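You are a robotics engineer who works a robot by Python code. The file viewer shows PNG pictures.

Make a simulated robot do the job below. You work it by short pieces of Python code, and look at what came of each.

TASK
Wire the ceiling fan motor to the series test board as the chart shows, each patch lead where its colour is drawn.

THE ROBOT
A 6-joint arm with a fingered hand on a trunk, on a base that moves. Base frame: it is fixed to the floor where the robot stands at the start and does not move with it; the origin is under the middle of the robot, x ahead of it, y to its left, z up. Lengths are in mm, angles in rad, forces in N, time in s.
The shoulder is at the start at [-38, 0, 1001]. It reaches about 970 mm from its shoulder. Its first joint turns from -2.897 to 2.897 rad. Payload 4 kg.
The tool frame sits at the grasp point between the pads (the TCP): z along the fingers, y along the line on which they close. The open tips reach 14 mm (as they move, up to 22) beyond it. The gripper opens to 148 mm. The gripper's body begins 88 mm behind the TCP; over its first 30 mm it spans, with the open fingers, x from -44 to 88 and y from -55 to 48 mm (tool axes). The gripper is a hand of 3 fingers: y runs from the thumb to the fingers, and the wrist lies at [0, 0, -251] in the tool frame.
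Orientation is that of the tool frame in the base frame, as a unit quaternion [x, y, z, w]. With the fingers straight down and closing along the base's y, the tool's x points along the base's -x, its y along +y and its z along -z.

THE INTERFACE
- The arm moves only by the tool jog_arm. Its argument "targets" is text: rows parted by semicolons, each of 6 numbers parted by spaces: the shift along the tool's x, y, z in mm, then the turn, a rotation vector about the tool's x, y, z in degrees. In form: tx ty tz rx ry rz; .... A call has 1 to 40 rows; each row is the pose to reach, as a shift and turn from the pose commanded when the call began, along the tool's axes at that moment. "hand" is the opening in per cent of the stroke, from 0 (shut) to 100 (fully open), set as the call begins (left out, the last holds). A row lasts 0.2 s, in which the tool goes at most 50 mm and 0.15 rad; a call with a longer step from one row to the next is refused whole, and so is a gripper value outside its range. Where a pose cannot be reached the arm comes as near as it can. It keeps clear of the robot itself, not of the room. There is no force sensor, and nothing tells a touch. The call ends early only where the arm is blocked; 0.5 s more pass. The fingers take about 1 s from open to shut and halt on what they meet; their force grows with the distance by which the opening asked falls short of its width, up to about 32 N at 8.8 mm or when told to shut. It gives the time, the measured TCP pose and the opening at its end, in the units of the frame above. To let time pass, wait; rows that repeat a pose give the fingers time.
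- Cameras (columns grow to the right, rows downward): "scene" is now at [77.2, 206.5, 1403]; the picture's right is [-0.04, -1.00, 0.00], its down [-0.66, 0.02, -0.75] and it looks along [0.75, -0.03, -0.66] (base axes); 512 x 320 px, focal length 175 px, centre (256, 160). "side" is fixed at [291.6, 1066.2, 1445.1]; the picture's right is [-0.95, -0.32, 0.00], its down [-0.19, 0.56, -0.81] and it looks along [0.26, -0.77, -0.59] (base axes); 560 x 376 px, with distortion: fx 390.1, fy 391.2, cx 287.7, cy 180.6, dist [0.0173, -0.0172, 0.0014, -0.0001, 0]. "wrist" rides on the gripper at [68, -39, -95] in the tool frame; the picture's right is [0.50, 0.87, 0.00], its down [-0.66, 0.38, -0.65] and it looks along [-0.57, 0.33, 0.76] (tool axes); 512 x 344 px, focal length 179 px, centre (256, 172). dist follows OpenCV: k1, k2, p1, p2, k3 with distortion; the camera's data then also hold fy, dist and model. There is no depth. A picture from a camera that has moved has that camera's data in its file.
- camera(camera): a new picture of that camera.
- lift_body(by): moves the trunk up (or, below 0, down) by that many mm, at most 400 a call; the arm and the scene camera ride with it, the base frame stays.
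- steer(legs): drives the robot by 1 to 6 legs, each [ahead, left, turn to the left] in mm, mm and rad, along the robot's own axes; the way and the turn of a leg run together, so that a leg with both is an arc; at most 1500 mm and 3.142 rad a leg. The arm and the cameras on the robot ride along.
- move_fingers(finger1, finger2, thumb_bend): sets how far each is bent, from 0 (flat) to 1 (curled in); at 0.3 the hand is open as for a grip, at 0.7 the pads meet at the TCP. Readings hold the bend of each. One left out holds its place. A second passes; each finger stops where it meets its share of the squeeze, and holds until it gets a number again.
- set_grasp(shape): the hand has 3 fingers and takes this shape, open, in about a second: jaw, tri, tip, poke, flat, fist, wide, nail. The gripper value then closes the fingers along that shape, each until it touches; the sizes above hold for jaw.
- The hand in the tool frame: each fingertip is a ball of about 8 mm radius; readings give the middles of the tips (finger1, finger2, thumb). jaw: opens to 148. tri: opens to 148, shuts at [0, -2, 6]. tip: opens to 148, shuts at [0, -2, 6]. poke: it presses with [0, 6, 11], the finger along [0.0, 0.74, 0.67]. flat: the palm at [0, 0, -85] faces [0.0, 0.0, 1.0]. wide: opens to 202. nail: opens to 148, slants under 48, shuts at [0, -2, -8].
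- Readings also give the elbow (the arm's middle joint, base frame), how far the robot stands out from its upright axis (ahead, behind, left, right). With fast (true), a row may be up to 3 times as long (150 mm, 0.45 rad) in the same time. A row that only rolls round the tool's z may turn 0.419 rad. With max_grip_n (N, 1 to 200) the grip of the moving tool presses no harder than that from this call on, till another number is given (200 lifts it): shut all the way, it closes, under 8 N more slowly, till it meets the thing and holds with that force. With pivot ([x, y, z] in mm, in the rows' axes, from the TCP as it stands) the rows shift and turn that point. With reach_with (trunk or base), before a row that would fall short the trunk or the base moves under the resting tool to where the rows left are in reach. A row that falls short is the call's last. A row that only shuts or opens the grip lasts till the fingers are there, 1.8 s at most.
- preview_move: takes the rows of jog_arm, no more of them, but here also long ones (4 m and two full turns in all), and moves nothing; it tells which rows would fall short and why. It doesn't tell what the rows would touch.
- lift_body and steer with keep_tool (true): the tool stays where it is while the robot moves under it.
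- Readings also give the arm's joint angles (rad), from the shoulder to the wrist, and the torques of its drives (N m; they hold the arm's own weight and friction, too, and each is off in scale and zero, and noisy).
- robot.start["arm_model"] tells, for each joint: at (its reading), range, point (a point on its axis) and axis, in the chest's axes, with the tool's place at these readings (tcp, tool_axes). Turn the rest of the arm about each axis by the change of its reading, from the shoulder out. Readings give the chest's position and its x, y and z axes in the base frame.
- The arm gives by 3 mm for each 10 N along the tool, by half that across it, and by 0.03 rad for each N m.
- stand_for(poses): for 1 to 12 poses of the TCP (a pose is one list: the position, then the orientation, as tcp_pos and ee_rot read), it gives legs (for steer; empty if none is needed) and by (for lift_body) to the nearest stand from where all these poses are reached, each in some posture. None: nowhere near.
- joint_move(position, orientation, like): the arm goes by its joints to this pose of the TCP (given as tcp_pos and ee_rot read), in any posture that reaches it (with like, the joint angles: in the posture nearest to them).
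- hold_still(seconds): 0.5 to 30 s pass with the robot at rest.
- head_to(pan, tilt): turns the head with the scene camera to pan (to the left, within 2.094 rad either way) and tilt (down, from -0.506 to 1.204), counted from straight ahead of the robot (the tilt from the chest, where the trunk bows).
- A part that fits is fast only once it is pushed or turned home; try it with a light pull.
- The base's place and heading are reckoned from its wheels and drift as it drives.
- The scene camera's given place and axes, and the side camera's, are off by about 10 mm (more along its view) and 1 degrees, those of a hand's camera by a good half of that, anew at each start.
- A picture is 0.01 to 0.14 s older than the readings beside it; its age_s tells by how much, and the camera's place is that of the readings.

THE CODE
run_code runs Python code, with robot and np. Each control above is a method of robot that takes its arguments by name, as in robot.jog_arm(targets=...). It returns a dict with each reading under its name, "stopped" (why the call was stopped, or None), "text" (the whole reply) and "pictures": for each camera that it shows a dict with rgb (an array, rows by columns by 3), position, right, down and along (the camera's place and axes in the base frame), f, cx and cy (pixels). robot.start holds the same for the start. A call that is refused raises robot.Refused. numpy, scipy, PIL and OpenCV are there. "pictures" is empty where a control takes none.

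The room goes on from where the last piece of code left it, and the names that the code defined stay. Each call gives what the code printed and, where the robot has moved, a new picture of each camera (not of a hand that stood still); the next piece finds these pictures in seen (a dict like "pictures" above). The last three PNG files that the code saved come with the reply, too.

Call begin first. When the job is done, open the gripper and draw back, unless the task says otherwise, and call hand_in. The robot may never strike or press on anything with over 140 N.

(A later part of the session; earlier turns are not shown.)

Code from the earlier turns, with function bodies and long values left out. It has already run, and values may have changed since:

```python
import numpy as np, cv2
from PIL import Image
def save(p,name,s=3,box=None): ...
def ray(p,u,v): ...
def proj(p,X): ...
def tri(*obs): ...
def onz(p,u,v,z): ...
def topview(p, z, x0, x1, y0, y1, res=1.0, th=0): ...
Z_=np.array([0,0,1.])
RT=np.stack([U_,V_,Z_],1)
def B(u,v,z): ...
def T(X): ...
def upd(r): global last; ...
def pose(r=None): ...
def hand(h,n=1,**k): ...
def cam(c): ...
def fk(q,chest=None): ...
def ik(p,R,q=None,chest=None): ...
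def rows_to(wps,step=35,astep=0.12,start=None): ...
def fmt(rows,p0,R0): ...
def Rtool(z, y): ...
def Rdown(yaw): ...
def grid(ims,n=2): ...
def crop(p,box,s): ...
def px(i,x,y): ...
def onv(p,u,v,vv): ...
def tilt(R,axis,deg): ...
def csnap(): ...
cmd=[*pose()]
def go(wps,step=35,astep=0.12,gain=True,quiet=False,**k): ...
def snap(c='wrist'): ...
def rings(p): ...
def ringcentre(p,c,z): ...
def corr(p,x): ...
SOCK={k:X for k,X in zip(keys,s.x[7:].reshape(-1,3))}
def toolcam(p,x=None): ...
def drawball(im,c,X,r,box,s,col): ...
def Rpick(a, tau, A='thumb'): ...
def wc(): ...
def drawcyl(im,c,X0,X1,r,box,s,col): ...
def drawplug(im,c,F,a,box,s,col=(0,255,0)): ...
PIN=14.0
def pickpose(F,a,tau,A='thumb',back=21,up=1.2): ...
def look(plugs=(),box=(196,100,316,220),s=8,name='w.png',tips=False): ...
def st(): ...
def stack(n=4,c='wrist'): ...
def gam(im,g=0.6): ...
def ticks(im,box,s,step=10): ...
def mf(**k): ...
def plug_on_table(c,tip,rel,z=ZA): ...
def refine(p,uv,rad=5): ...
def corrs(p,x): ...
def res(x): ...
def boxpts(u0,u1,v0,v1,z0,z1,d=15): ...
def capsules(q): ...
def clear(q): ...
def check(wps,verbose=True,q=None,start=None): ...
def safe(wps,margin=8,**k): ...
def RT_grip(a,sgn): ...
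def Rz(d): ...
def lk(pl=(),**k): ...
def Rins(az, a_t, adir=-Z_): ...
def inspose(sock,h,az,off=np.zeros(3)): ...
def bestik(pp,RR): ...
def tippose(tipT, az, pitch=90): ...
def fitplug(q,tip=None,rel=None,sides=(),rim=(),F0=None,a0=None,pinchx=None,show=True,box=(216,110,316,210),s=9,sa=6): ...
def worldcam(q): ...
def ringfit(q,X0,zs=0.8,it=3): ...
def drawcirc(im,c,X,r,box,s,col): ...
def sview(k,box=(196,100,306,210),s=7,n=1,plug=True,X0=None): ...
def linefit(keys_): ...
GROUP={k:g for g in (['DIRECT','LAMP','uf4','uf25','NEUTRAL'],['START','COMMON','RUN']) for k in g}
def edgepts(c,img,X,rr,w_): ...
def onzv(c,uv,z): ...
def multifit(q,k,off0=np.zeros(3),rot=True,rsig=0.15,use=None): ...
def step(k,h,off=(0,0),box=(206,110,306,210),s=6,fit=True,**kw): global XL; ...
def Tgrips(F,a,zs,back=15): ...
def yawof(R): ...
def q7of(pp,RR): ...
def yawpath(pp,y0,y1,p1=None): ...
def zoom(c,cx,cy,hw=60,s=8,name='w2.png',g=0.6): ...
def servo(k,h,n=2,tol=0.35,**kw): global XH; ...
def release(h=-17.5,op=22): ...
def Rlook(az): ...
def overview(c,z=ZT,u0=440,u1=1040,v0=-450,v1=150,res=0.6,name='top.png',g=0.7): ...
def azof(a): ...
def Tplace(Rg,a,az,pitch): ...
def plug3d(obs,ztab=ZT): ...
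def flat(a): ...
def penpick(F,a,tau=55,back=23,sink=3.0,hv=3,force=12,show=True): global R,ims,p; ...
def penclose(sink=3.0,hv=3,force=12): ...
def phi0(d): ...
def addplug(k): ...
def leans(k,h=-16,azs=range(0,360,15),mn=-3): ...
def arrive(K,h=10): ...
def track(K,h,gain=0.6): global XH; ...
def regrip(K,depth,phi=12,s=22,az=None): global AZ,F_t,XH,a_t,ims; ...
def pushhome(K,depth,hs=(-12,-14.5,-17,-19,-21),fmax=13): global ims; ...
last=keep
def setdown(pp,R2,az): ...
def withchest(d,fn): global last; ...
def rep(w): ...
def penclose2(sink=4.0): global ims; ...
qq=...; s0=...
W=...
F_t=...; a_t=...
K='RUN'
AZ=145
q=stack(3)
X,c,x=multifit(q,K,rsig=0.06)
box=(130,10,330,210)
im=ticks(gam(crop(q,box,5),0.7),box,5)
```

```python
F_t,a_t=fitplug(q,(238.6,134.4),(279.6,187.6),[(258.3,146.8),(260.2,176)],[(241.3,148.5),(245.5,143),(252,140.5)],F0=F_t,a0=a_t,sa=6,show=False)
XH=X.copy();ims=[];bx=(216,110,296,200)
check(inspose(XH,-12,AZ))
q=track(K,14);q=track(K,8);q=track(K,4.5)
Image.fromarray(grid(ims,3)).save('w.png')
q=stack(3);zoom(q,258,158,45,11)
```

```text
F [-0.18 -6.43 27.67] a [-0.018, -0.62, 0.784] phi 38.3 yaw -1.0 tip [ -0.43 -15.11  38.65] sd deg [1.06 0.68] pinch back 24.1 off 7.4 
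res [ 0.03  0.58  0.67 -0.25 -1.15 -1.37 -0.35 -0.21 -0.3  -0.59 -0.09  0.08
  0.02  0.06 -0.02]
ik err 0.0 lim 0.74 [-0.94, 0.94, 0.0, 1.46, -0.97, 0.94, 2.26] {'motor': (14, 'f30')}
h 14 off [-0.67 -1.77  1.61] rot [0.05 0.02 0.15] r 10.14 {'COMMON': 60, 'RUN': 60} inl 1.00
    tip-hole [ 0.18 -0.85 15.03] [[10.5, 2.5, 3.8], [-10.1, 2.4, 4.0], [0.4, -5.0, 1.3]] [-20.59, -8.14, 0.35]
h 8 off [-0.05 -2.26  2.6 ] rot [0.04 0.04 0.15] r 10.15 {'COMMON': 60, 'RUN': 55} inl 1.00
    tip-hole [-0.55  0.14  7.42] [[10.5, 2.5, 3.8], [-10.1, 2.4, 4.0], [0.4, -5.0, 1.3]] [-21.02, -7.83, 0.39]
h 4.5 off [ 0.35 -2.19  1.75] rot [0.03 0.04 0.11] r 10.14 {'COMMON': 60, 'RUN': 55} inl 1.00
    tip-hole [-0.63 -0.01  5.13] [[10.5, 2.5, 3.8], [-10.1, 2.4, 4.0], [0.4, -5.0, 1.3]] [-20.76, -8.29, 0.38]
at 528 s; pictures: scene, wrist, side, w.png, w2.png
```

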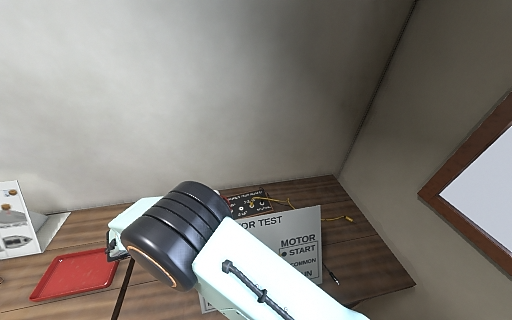

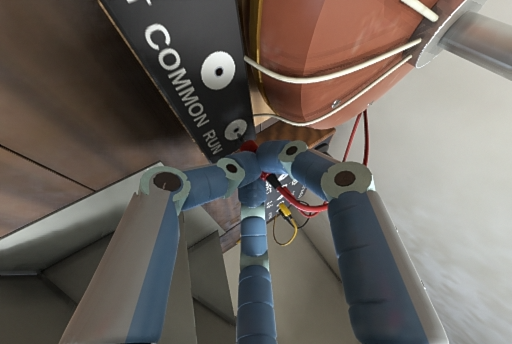

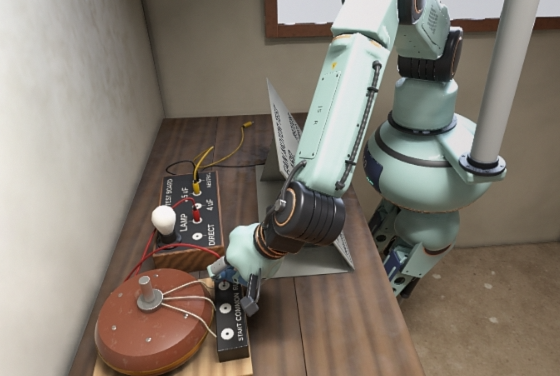

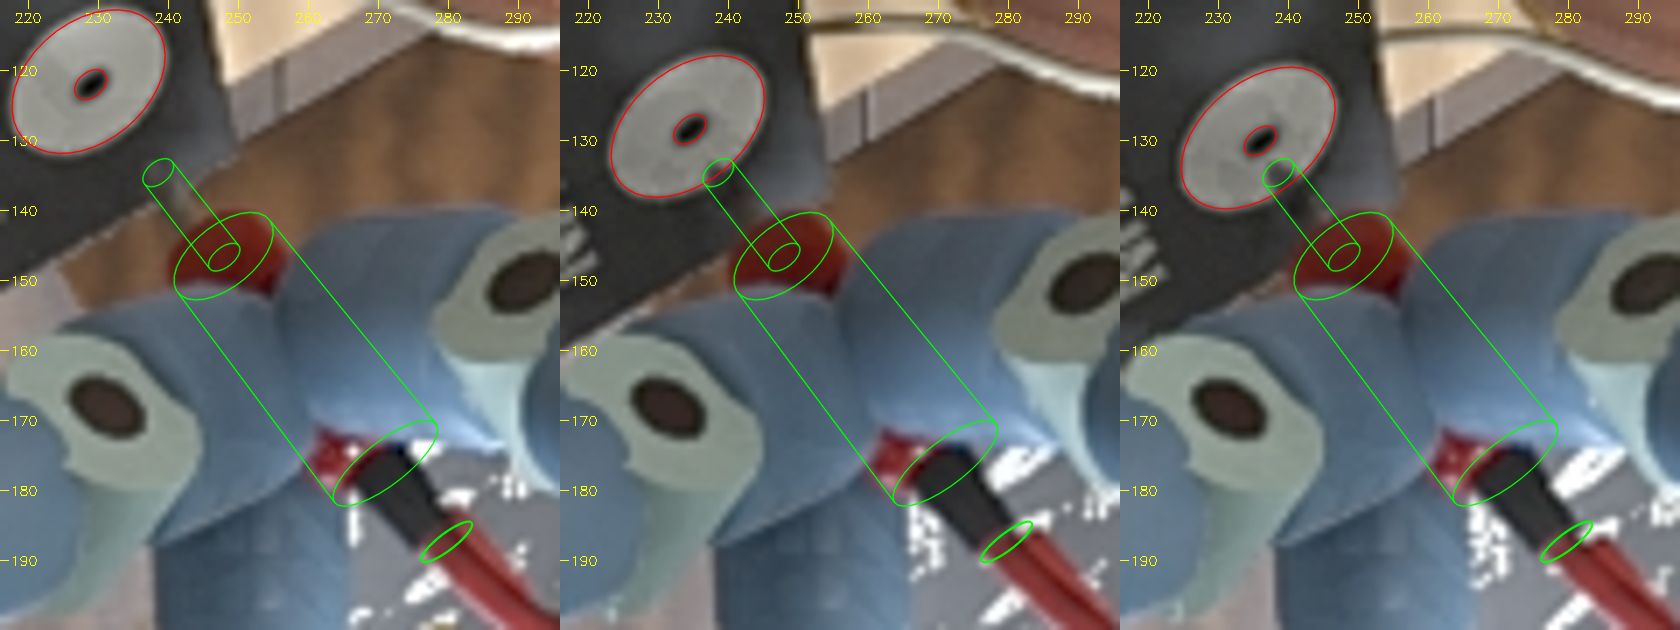

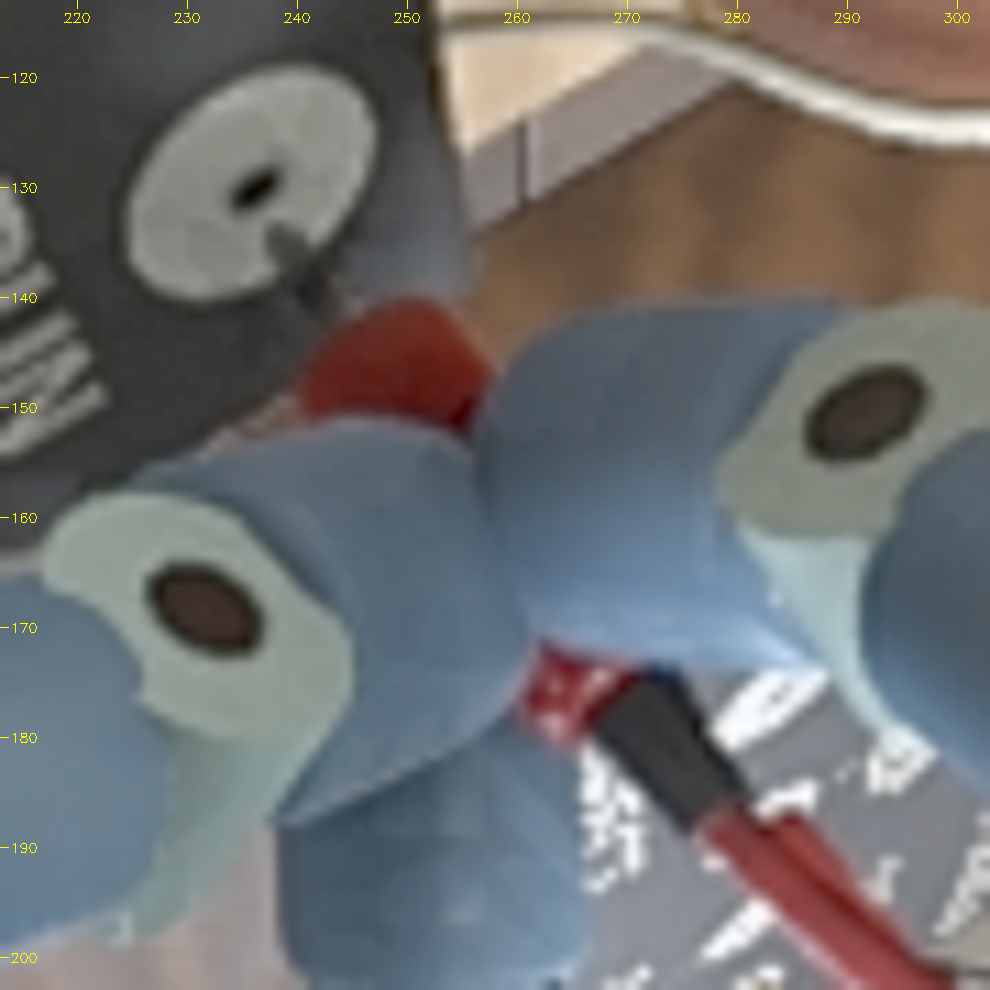

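```python
F_t,a_t=fitplug(q,(238.2,133.9),(278.6,187.3),[(257.6,146.5),(259.8,176.5)],[(240.5,148.5),(245,142.5),(251.5,140.0)],F0=F_t,a0=a_t,sa=4,show=False)
ims=[]
q=track(K,2.5);q=track(K,1.2)
t0=last['joint torques'][1]
for h in (0,-1.5,-3):
    q=step(K,h,box=bx,s=7)
    if last['joint torques'][1]-t0>2: print('contact');break
Image.fromarray(grid(ims,3)).save('w2.png')
```

```text
F [-0.32 -6.91 28.07] a [-0.011, -0.619, 0.786] phi 38.2 yaw -0.6 tip [ -0.47 -15.57  39.07] sd deg [1.02 0.66] pinch back 24.8 off 7.6 
res [-0.18  0.62  0.49 -0.17 -1.3  -1.1  -0.3  -0.25 -0.06 -0.49  0.02 -0.1
 -0.02 -0.06  0.05]
h 2.5 off [-1.09 -2.8   1.73] rot [ 0.12 -0.    0.06] r 10.13 {'COMMON': 60, 'RUN': 54} inl 1.00
    tip-hole [1.19 0.61 2.77] [[10.5, 2.5, 3.8], [-10.3, 2.9, 4.0], [0.4, -5.0, 1.3]] [-21.04, -7.84, 0.37]
h 1.2 off [-1.45 -1.76  1.98] rot [ 0.04 -0.01  0.08] r 10.12 {'COMMON': 60, 'RUN': 39} inl 1.00
    tip-hole [ 0.84 -0.8   1.06] [[10.5, 2.5, 3.8], [-10.3, 2.9, 4.0], [0.4, -5.0, 1.3]] [-20.32, -8.05, 0.41]
h 0 off [-0.96 -2.43  1.98] rot [ 0.03  0.02 -0.04] r 10.12 {'COMMON': 60, 'RUN': 16} inl 1.00
    tip-hole [-0.16  0.35 -0.06] [[10.5, 2.5, 3.8], [-10.3, 2.9, 4.0], [0.4, -5.0, 1.3]] [-20.93, -8.41, 0.45]
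h -1.5 off [-1.06 -2.55  2.21] rot [0.04 0.   0.02] r 10.11 {'COMMON': 60, 'RUN': 20} inl 1.00
    tip-hole [-0.06  0.47 -1.79] [[10.7, 2.6, 3.7], [-10.3, 2.9, 4.0], [0.4, -5.0, 1.3]] [-20.51, -8.2, 0.31]
h -3 off [-0.99 -2.27  2.31] rot [0.04 0.02 0.05] r 10.11 {'COMMON': 60, 'RUN': 20} inl 1.00
    tip-hole [-0.12  0.2  -3.39] [[10.7, 2.6, 3.7], [-9.5, 4.5, 4.5], [-0.5, -4.4, 0.8]] [-20.58, -7.98, 0.36]
at 531 s; pictures: scene, wrist, side, w2.png
```

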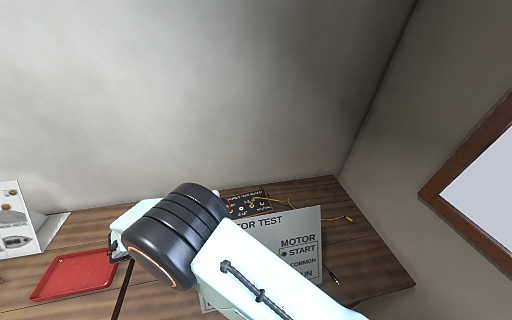

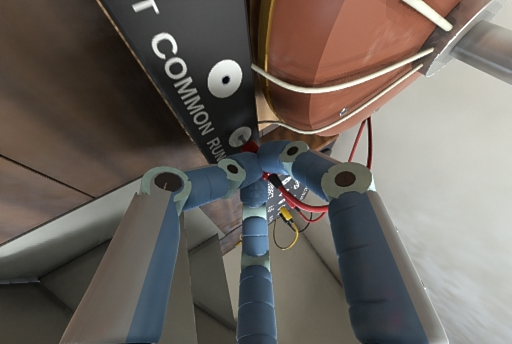

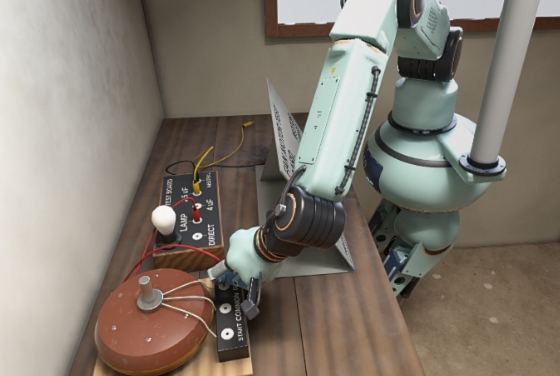

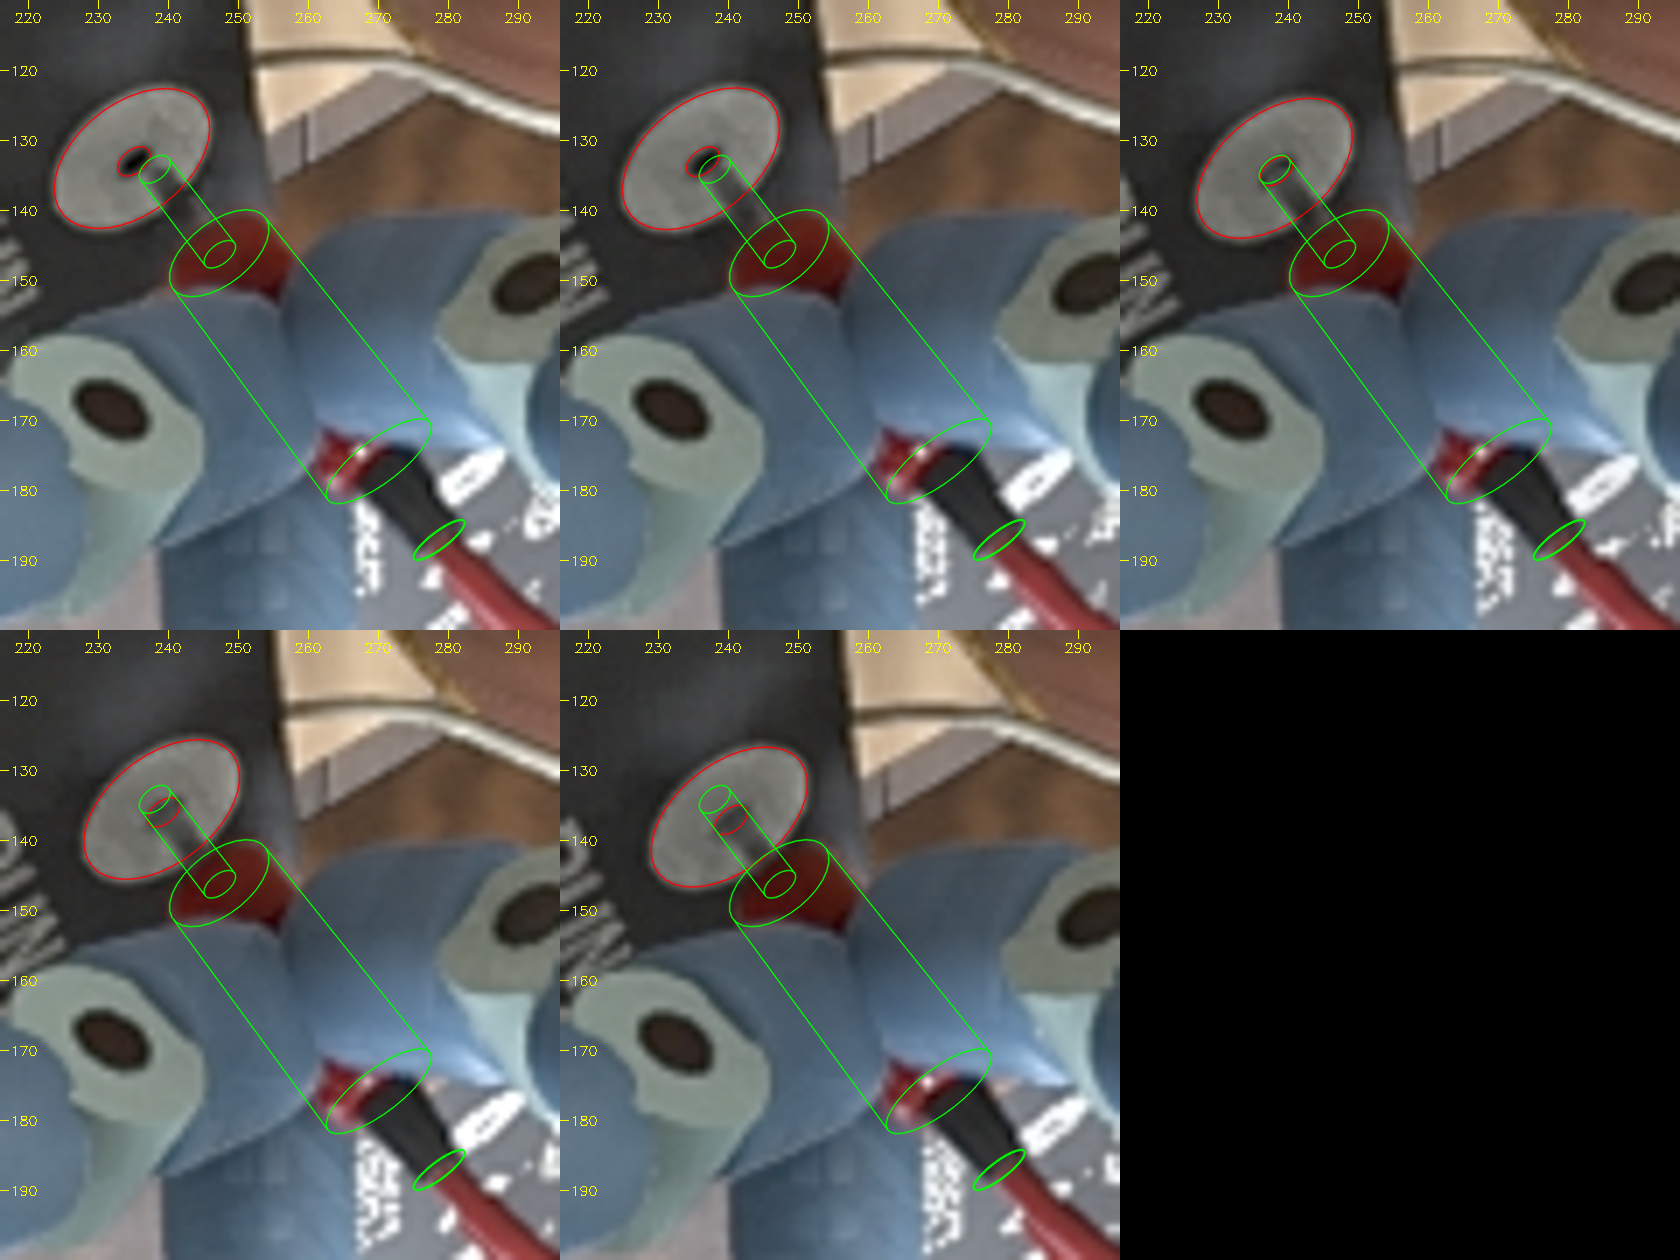

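```python
ims=[]
for h in (-5,-7,-9,-11):
    q=step(K,h,box=bx,s=6)
Image.fromarray(grid(ims,2)).save('w2.png')
def regripcheck(K,azs,phis=(12,20),h=-18):
    global F_t,a_t
    sv=F_t,a_t
    for phi in phis:
        a_t=phi0(phi);F_t=np.array([0,0.3,6])+22*a_t
        for az in azs:
            w=inspose(SOCK[K],h,az);qq,e=ik(*w,last['joint angles']);print(phi,az,'%.1f'%e,np.round(qq[3:],2).tolist(),{k:v for k,v in clear(qq).items() if v[0]<40})
    F_t,a_t=sv
regripcheck(K,(130,145,160,175))
```

```text
h -5 off [-0.8  -1.44  1.68] rot [0.05 0.   0.07] r 10.12 {'COMMON': 60, 'RUN': 23} inl 0.99
    tip-hole [-0.32 -0.64 -4.76] [[10.7, 2.6, 3.7], [-9.8, 3.2, 4.3], [-0.5, -4.4, 0.8]] [-19.89, -7.09, 0.31]
h -7 off [-0.44 -1.5   1.18] rot [ 0.02 -0.    0.  ] r 10.10 {'COMMON': 60} inl 1.00
    tip-hole [-0.67 -0.58 -6.26] [[10.7, 2.6, 3.7], [-9.8, 3.2, 4.3], [0.5, -4.1, 0.1]] [-18.87, -6.74, 0.17]
h -9 off [-0.43 -2.16  1.65] rot [ 0.02 -0.01  0.01] r 10.10 {'COMMON': 60} inl 1.00
    tip-hole [-0.69  0.09 -8.73] [[10.6, 2.4, 4.0], [-9.8, 3.2, 4.3], [0.6, -4.3, 1.3]] [-19.41, -7.67, 0.04]
h -11 off [-0.41 -1.78  0.87] rot [ 0.03 -0.01  0.01] r 10.10 {'COMMON': 60} inl 1.00
    tip-hole [-0.71 -0.29 -9.95] [[10.6, 2.4, 4.0], [-9.8, 3.2, 4.3], [-0.6, -2.9, -0.7]] [-17.92, -6.8, 0.14]
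12 130 0.0 [1.33, -0.35, 0.88, 1.84] {'motor': (1, 'f30')}
12 145 0.0 [1.4, -0.37, 0.79, 1.61] {'chart': (34, 'wrist'), 'motor': (2, 'f30')}
12 160 0.0 [1.46, -0.38, 0.7, 1.36] {'chart': (22, 'wrist'), 'motor': (1, 'f30')}
12 175 0.0 [1.51, -0.36, 0.62, 1.08] {'chart': (12, 'wrist'), 'motor': (2, 'f30')}
20 130 0.0 [1.31, -0.51, 0.93, 2.0] {'motor': (2, 'f30')}
20 145 0.0 [1.43, -0.58, 0.79, 1.82] {'chart': (32, 'wrist'), 'motor': (3, 'f30')}
20 160 0.0 [1.53, -0.64, 0.66, 1.63] {'chart': (11, 'wrist'), 'motor': (2, 'f30')}
20 175 0.0 [1.61, -0.67, 0.52, 1.41] {'chart': (-8, 'wrist'), 'motor': (3, 'f30')}
at 533 s; pictures: scene, wrist, side, w2.png
```

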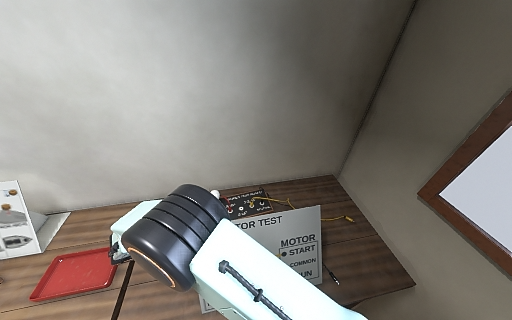

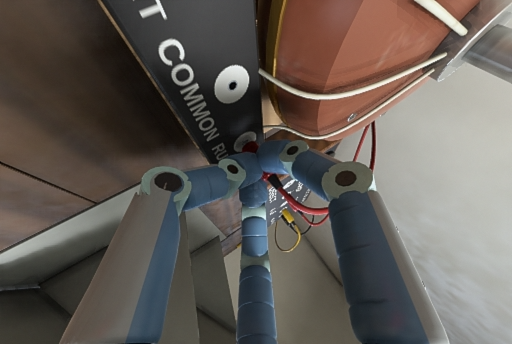

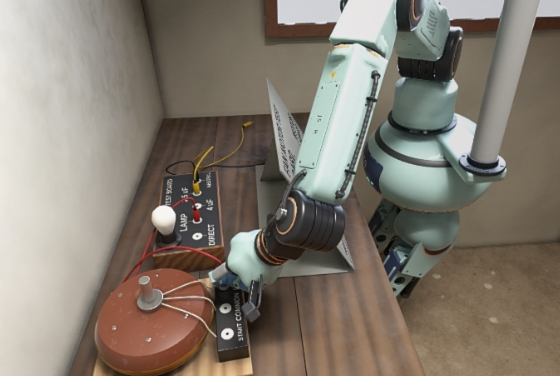

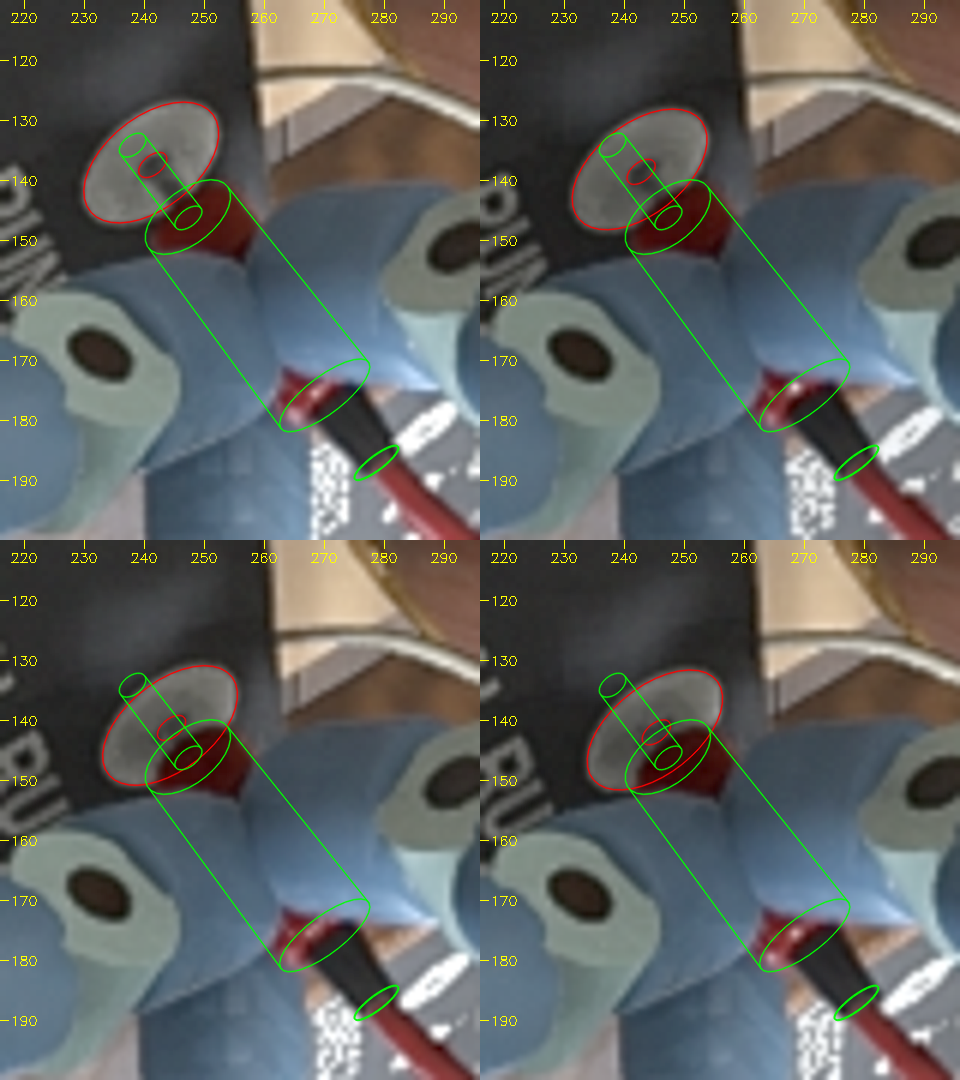

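```python
ims=[]
q=step(K,-12.3,box=bx,s=6)
for k in GROUP['RUN']: SOCK[k]=SOCK[k]+B(-0.7,-2.0,1.6)
q=regrip(K,9.5)
Image.fromarray(ims[0]).save('w2.png')
```

```text
h -12.3 off [-0.04 -2.04  0.38] rot [ 0.03 -0.01  0.  ] r 10.10 {'COMMON': 60} inl 1.00
    tip-hole [ -1.07  -0.04 -10.76] [[10.9, 2.8, 4.6], [-9.8, 3.2, 4.3], [-0.6, -2.9, -0.7]] [-17.41, -5.87, -0.18]
ik err 0.0 lim 0.88 [-0.75, 0.86, 0.0, 1.42, -0.37, 0.79, 1.61] {'chart': (34, 'wrist'), 'shaft': (51, 'f30'), 'motor': (11, 'f30')}
h -9.5 off [0.42 0.78 0.54] rot [-0. -0. -0.] r 10.10 {'COMMON': 60} inl 1.00
    tip-hole [-0.83 -0.86 -9.74] [[19.0, 10.2, 5.6], [-19.6, 11.3, 6.1], [0.3, -22.2, 5.6]] [-20.51, -8.76, 0.07]
at 538 s; pictures: scene, wrist, side, w2.png
```

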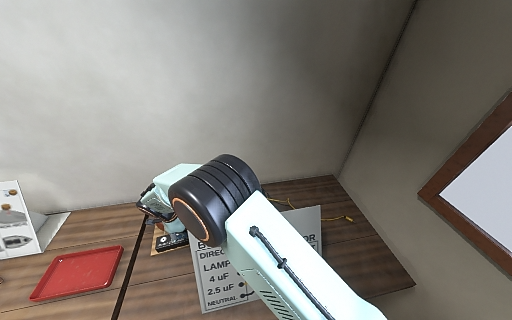

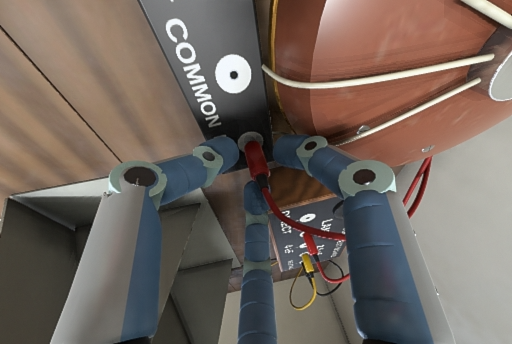

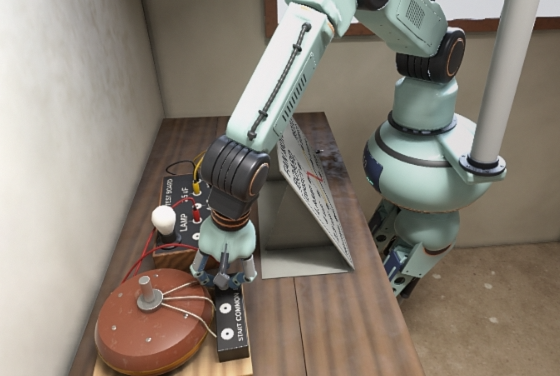

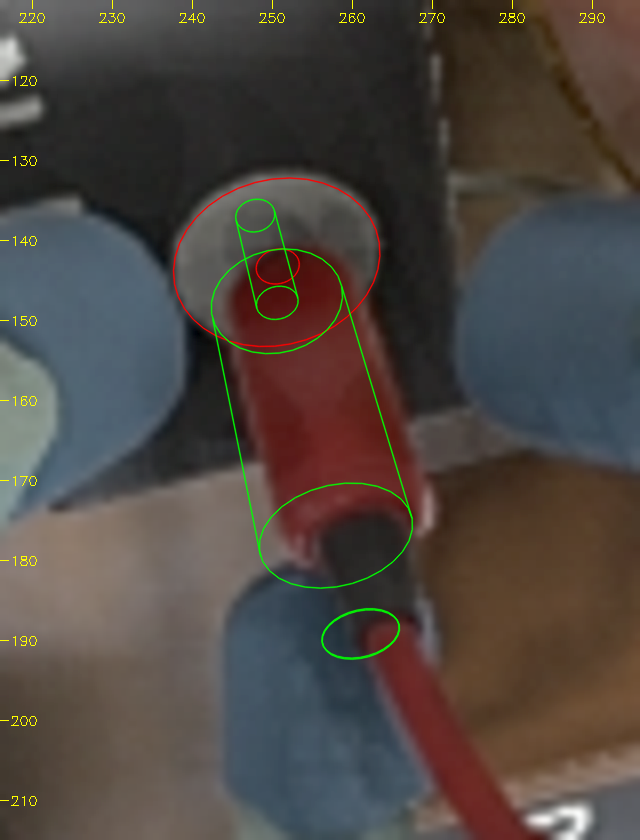

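```python
h=pushhome(K,9.5)
```

```text
h -9.5 off [0.51 0.02 0.61] rot [ 0.    0.01 -0.  ] r 10.10 {'COMMON': 60} inl 1.00
    tip-hole [-0.35  0.5  -9.81] [[19.0, 10.2, 5.6], [-19.6, 11.3, 6.1], [0.3, -22.2, 5.6]] [-20.58, -8.72, 0.12]
11.1 [0.69, 0.68, 0.67] [[10.4, 4.8, 6.1], [-10.6, 5.9, 4.8], [-0.3, -11.3, 5.2]] [0.42, -21.47, 0.37, -9.46, -0.4, 0.08, 0.04]
h -9.5 off [ 0.45 -0.13  1.22] rot [ 0.01  0.01 -0.  ] r 10.10 {'COMMON': 60} inl 1.00
    tip-hole [ -0.29   0.66 -10.42] [[10.4, 4.8, 6.1], [-10.6, 5.9, 4.8], [-0.3, -11.3, 5.2]] [-21.64, -9.43, 0.09]
h -12 off [ 0.56  0.25 -0.54] rot [-0.    0.01 -0.  ] r 10.10 {'COMMON': 60} inl 1.00
    tip-hole [ -0.39   0.27 -11.16] [[10.4, 4.8, 6.1], [-10.6, 5.9, 4.8], [0.6, -11.4, 4.3]] [-19.77, -7.09, 0.11]
   force ~1 N
h -14.5 off [-0.34 -0.4  -2.6 ] rot [0. 0. 0.] r 10.10 {'COMMON': 60} inl 1.00
    tip-hole [  0.51   0.93 -11.6 ] [[10.4, 4.8, 6.1], [-10.6, 5.9, 4.8], [0.6, -11.4, 4.3]] [-17.56, -6.79, 0.11]
   force ~5 N
h -17 off [-0.51 -0.94 -3.61] rot [0. 0. 0.] r 10.09 {'COMMON': 60} inl 1.00
    tip-hole [  0.67   1.47 -13.09] [[9.1, 4.5, 4.3], [-10.8, 6.0, 3.9], [0.6, -11.4, 4.3]] [-16.71, -6.12, -0.05]
   force ~6 N
h -19 off [ 0.27 -0.56 -2.99] rot [-0.  0. -0.] r 10.10 {'COMMON': 60} inl 1.00
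    tip-hole [ -0.1    1.09 -15.71] [[9.1, 4.5, 4.3], [-10.8, 6.0, 3.9], [-0.4, -10.4, 4.2]] [-16.47, -5.34, 0.06]
   force ~7 N
h -21 off [ 0.59 -0.43 -3.6 ] rot [-0.  0. -0.] r 10.09 {'COMMON': 60} inl 1.00
    tip-hole [ -0.42   0.95 -17.1 ] [[9.1, 4.5, 4.3], [-10.6, 6.7, 4.3], [-0.4, -10.4, 4.2]] [-16.13, -5.22, 0.15]
   force ~7 N
at 544 s; pictures: scene, wrist, side, w2.png
```

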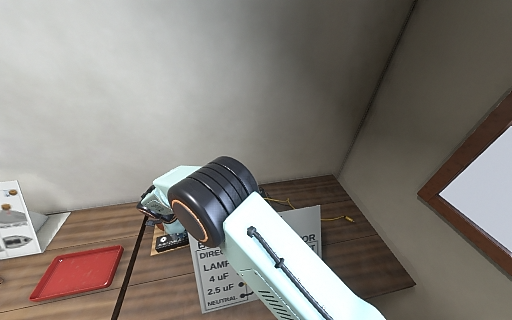

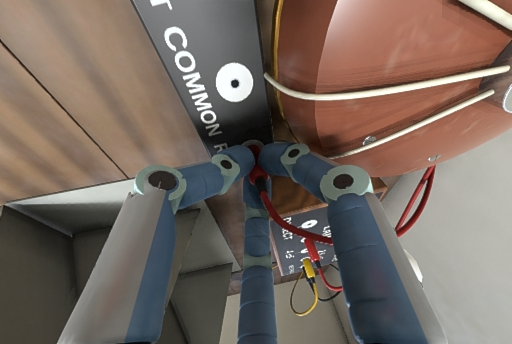

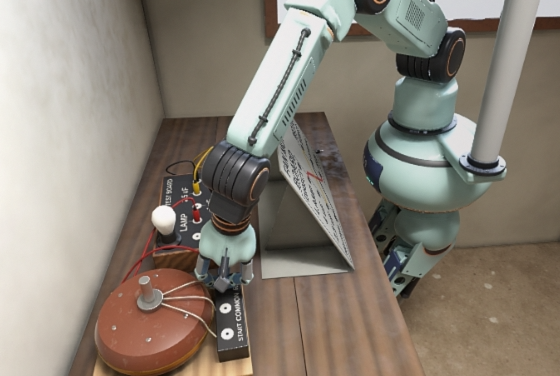

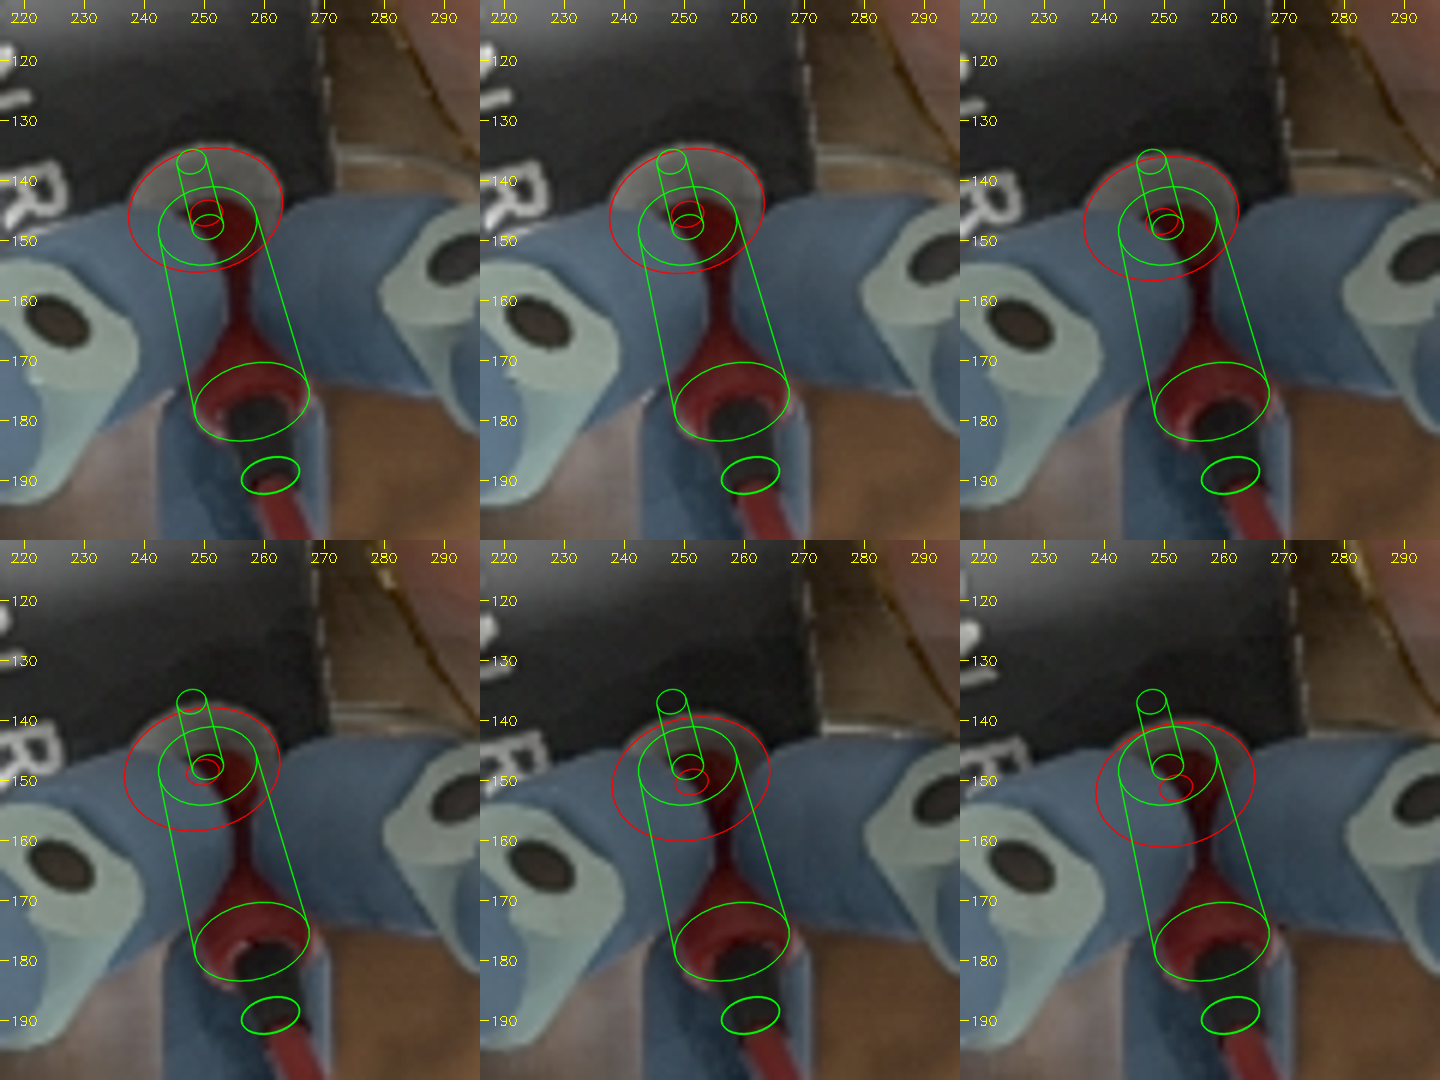

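```python
def more(hs):
    global ims,XL
    ims=[]
    for h in hs:
        q=step(K,h,box=bx,s=6,fit=False)
        XL,c,x=multifit(q,K,XL-SOCK[K]-Z_*1.2,rsig=0.06);print('    tip-hole',T(cmd[0]+cmd[1]@(F_t+a_t*PIN)-XL))
    Image.fromarray(grid(ims,len(hs))).save('w2.png')
more((-23,-25))
```

```text
h -23 [[9.8, 4.7, 4.7], [-10.6, 6.7, 4.3], [-0.4, -10.4, 4.2]] [-14.44, -3.3, 0.43]
off [ 0.71 -0.3  -5.01] rot [-0.01  0.   -0.  ] r 10.09 {'COMMON': 60} inl 1.00
    tip-hole [ -0.55   0.83 -17.69]
h -25 [[9.7, 5.7, 5.4], [-10.6, 6.7, 4.3], [-0.4, -10.4, 4.2]] [-12.33, -2.73, 0.16]
off [ 0.64 -0.43 -6.45] rot [-0.01 -0.   -0.  ] r 10.09 {'COMMON': 60} inl 1.00
    tip-hole [ -0.47   0.96 -18.25]
at 545 s; pictures: scene, wrist, side, w2.png
```

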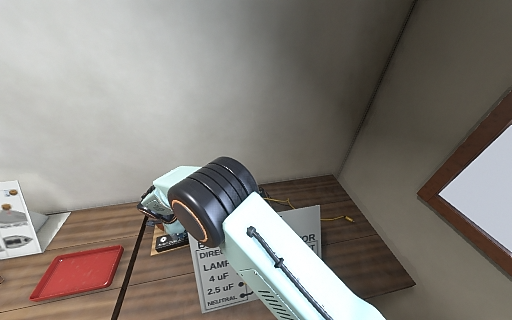

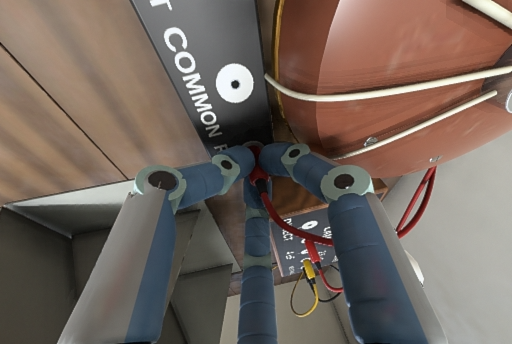

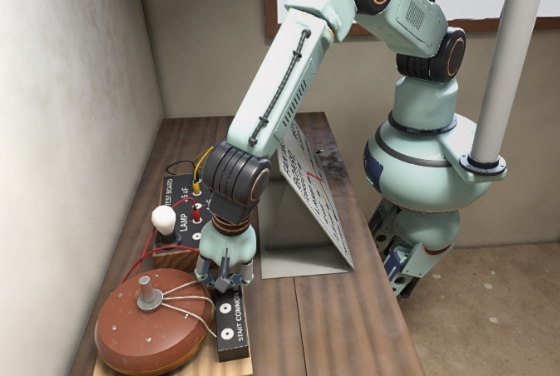

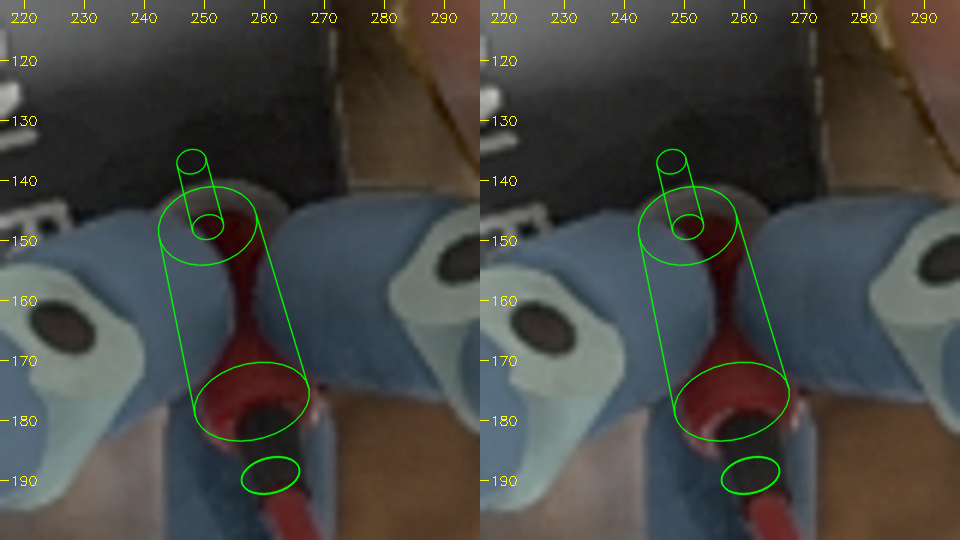

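```python
go(inspose(XH,-17,AZ),step=3,gain=False,quiet=True);hand(18,4)
go(inspose(XH,-6,AZ),step=3,gain=False,quiet=True)
q=stack(4);XL,c,x=multifit(q,K,XH-SOCK[K],rsig=0.06)
box=(220,105,295,205);s=10;im=ticks(gam(crop(q,box,s),0.5),box,s);im2=im.copy()
drawcirc(im2,worldcam(q),XL,10.05,box,s,(255,0,0));drawplug(im2,worldcam(q),XL,-Z_,box,s)
Image.fromarray(np.hstack([im,im2])).save('w2.png')
```

```text
off [-1.07  0.42  0.82] rot [ 0.01 -0.01  0.  ] r 10.10 {'COMMON': 60} inl 1.00
at 549 s; pictures: scene, wrist, side, w2.png
```

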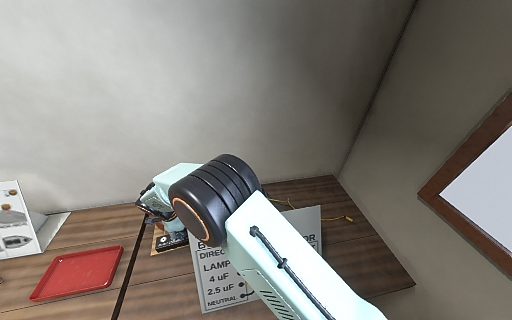

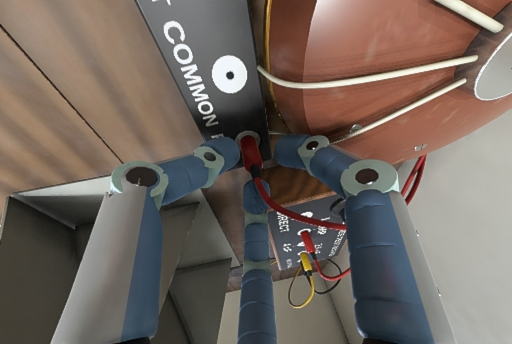

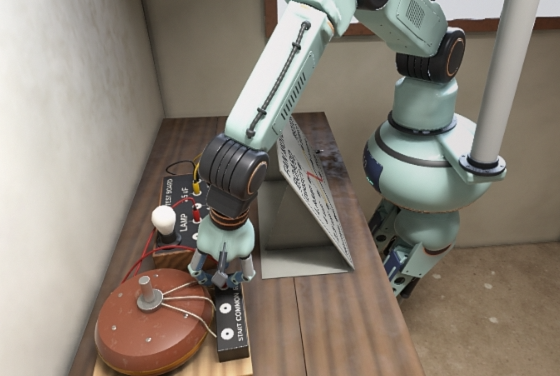

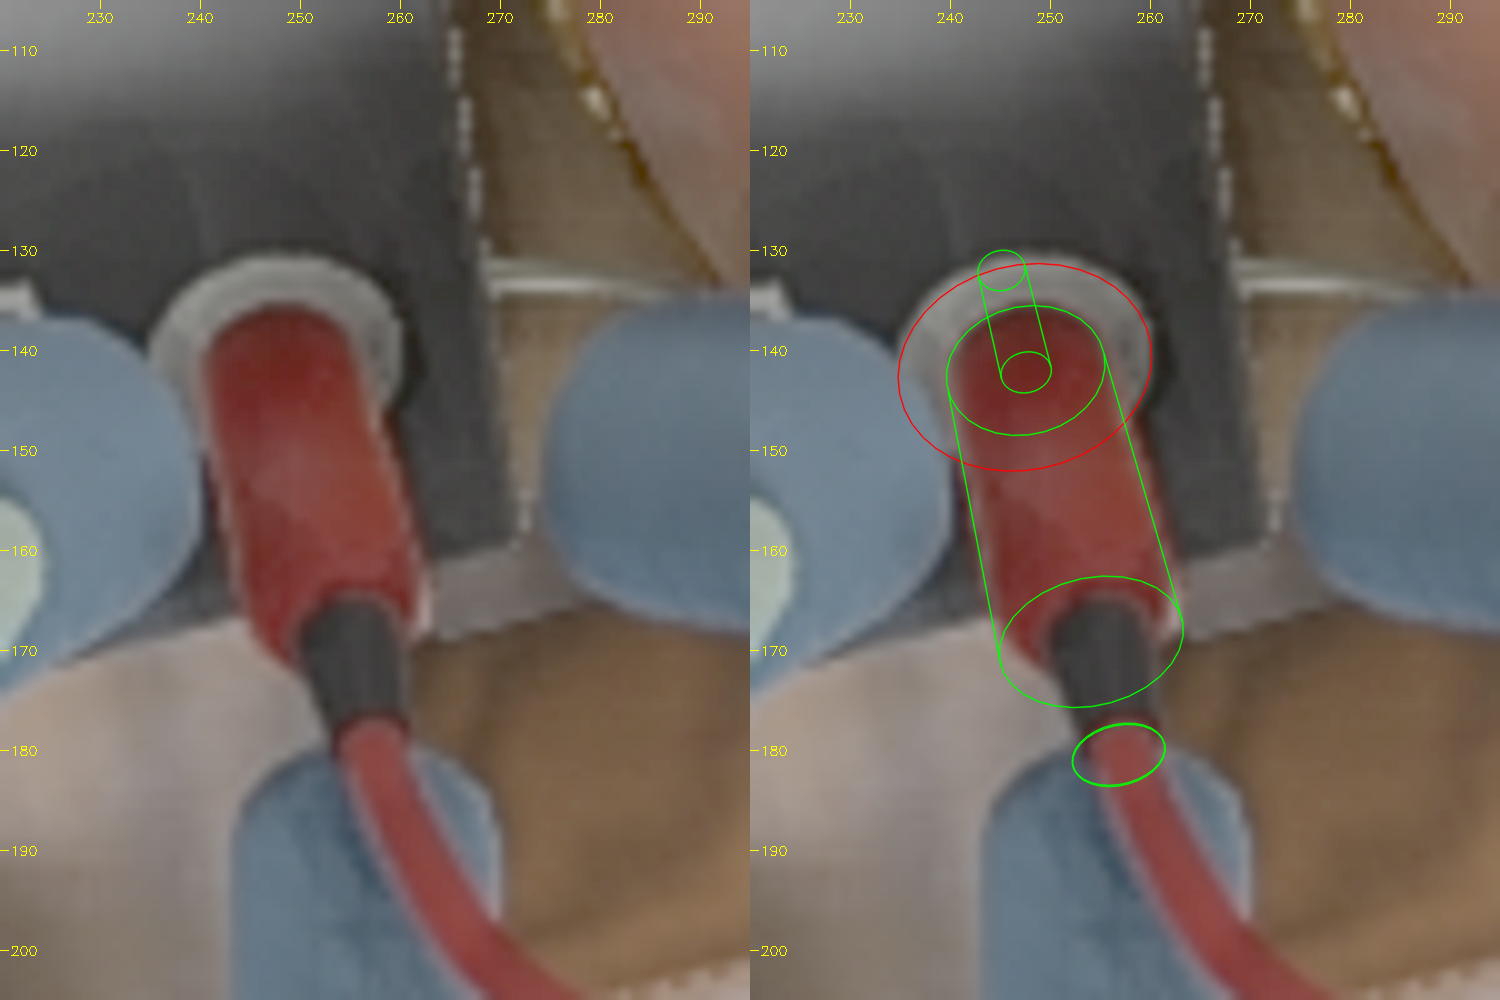

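```python
p0,R0=cmd[0].copy(),cmd[1].copy();d=RT@np.array([np.cos(np.radians(AZ)),np.sin(np.radians(AZ)),0])
safe([(p0+Z_*10,R0),(p0+Z_*35+d*12,R0),(p0+Z_*75+d*22,R0),(p0+Z_*130+d*22,R0)],step=8,margin=0,hand=22)
addplug('RUN');print(yawof(cmd[1]))
```

```text
cmd [ 769.66  382.61 1035.87] read-cmd [ 1.07 -1.34  0.33] [-0.17  0.02 -0.15] q [-0.8, 0.66, 0.0, 1.37, -0.31, 1.04, 1.56] w 32.8
-125.01486195443007
at 553 s; pictures: scene, wrist, side
```

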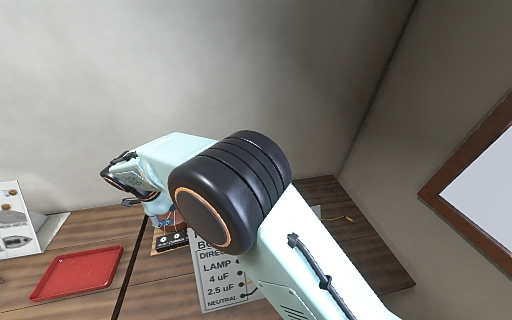

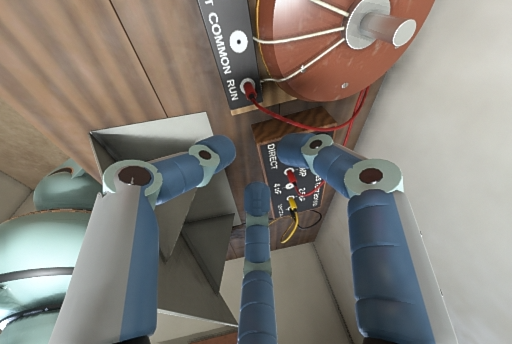

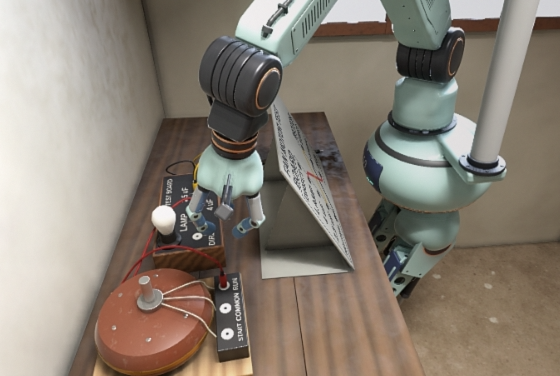

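```python
W=[(B(830,330,1090),Rdown(-115)),(B(830,0,1100),Rdown(-70)),(B(760,-230,1080),Rdown(-20)),(B(560,-260,1020),Rdown(20))]
qq=None;s0=tuple(cmd)
for w in W:
    _,_,qq,_=check(w,q=qq,start=s0);s0=w
safe(W);c=wc();overview(c,u0=440,u1=940,v0=-450,v1=50,res=0.5)
Image.fromarray(gam(crop(c,(0,0,512,344),3),0.6)).save('w.png')
```

```text
ik err 0.0 lim 0.75 [-0.59, 0.68, 0.0, 1.14, -0.05, 1.26, 1.03] {}
ik err 0.0 lim 0.78 [-0.02, 0.39, 0.0, 1.59, -0.0, 1.08, -0.34] {}
ik err 0.0 lim 0.87 [0.47, 0.38, 0.0, 1.68, 0.04, 1.01, -1.72] {}
ik err 0.0 lim 0.20 [0.8, 0.16, 0.0, 2.25, 0.09, 0.67, -2.8] {}
cmd [ 560. -260. 1020.] read-cmd [-0.15  0.06 -3.1 ] [ 0.23 -0.01 -0.04] q [0.8, 0.17, 0.0, 2.26, 0.1, 0.66, -2.81] w 32.8
at 559 s; pictures: scene, wrist, side, top.png, w.png
```

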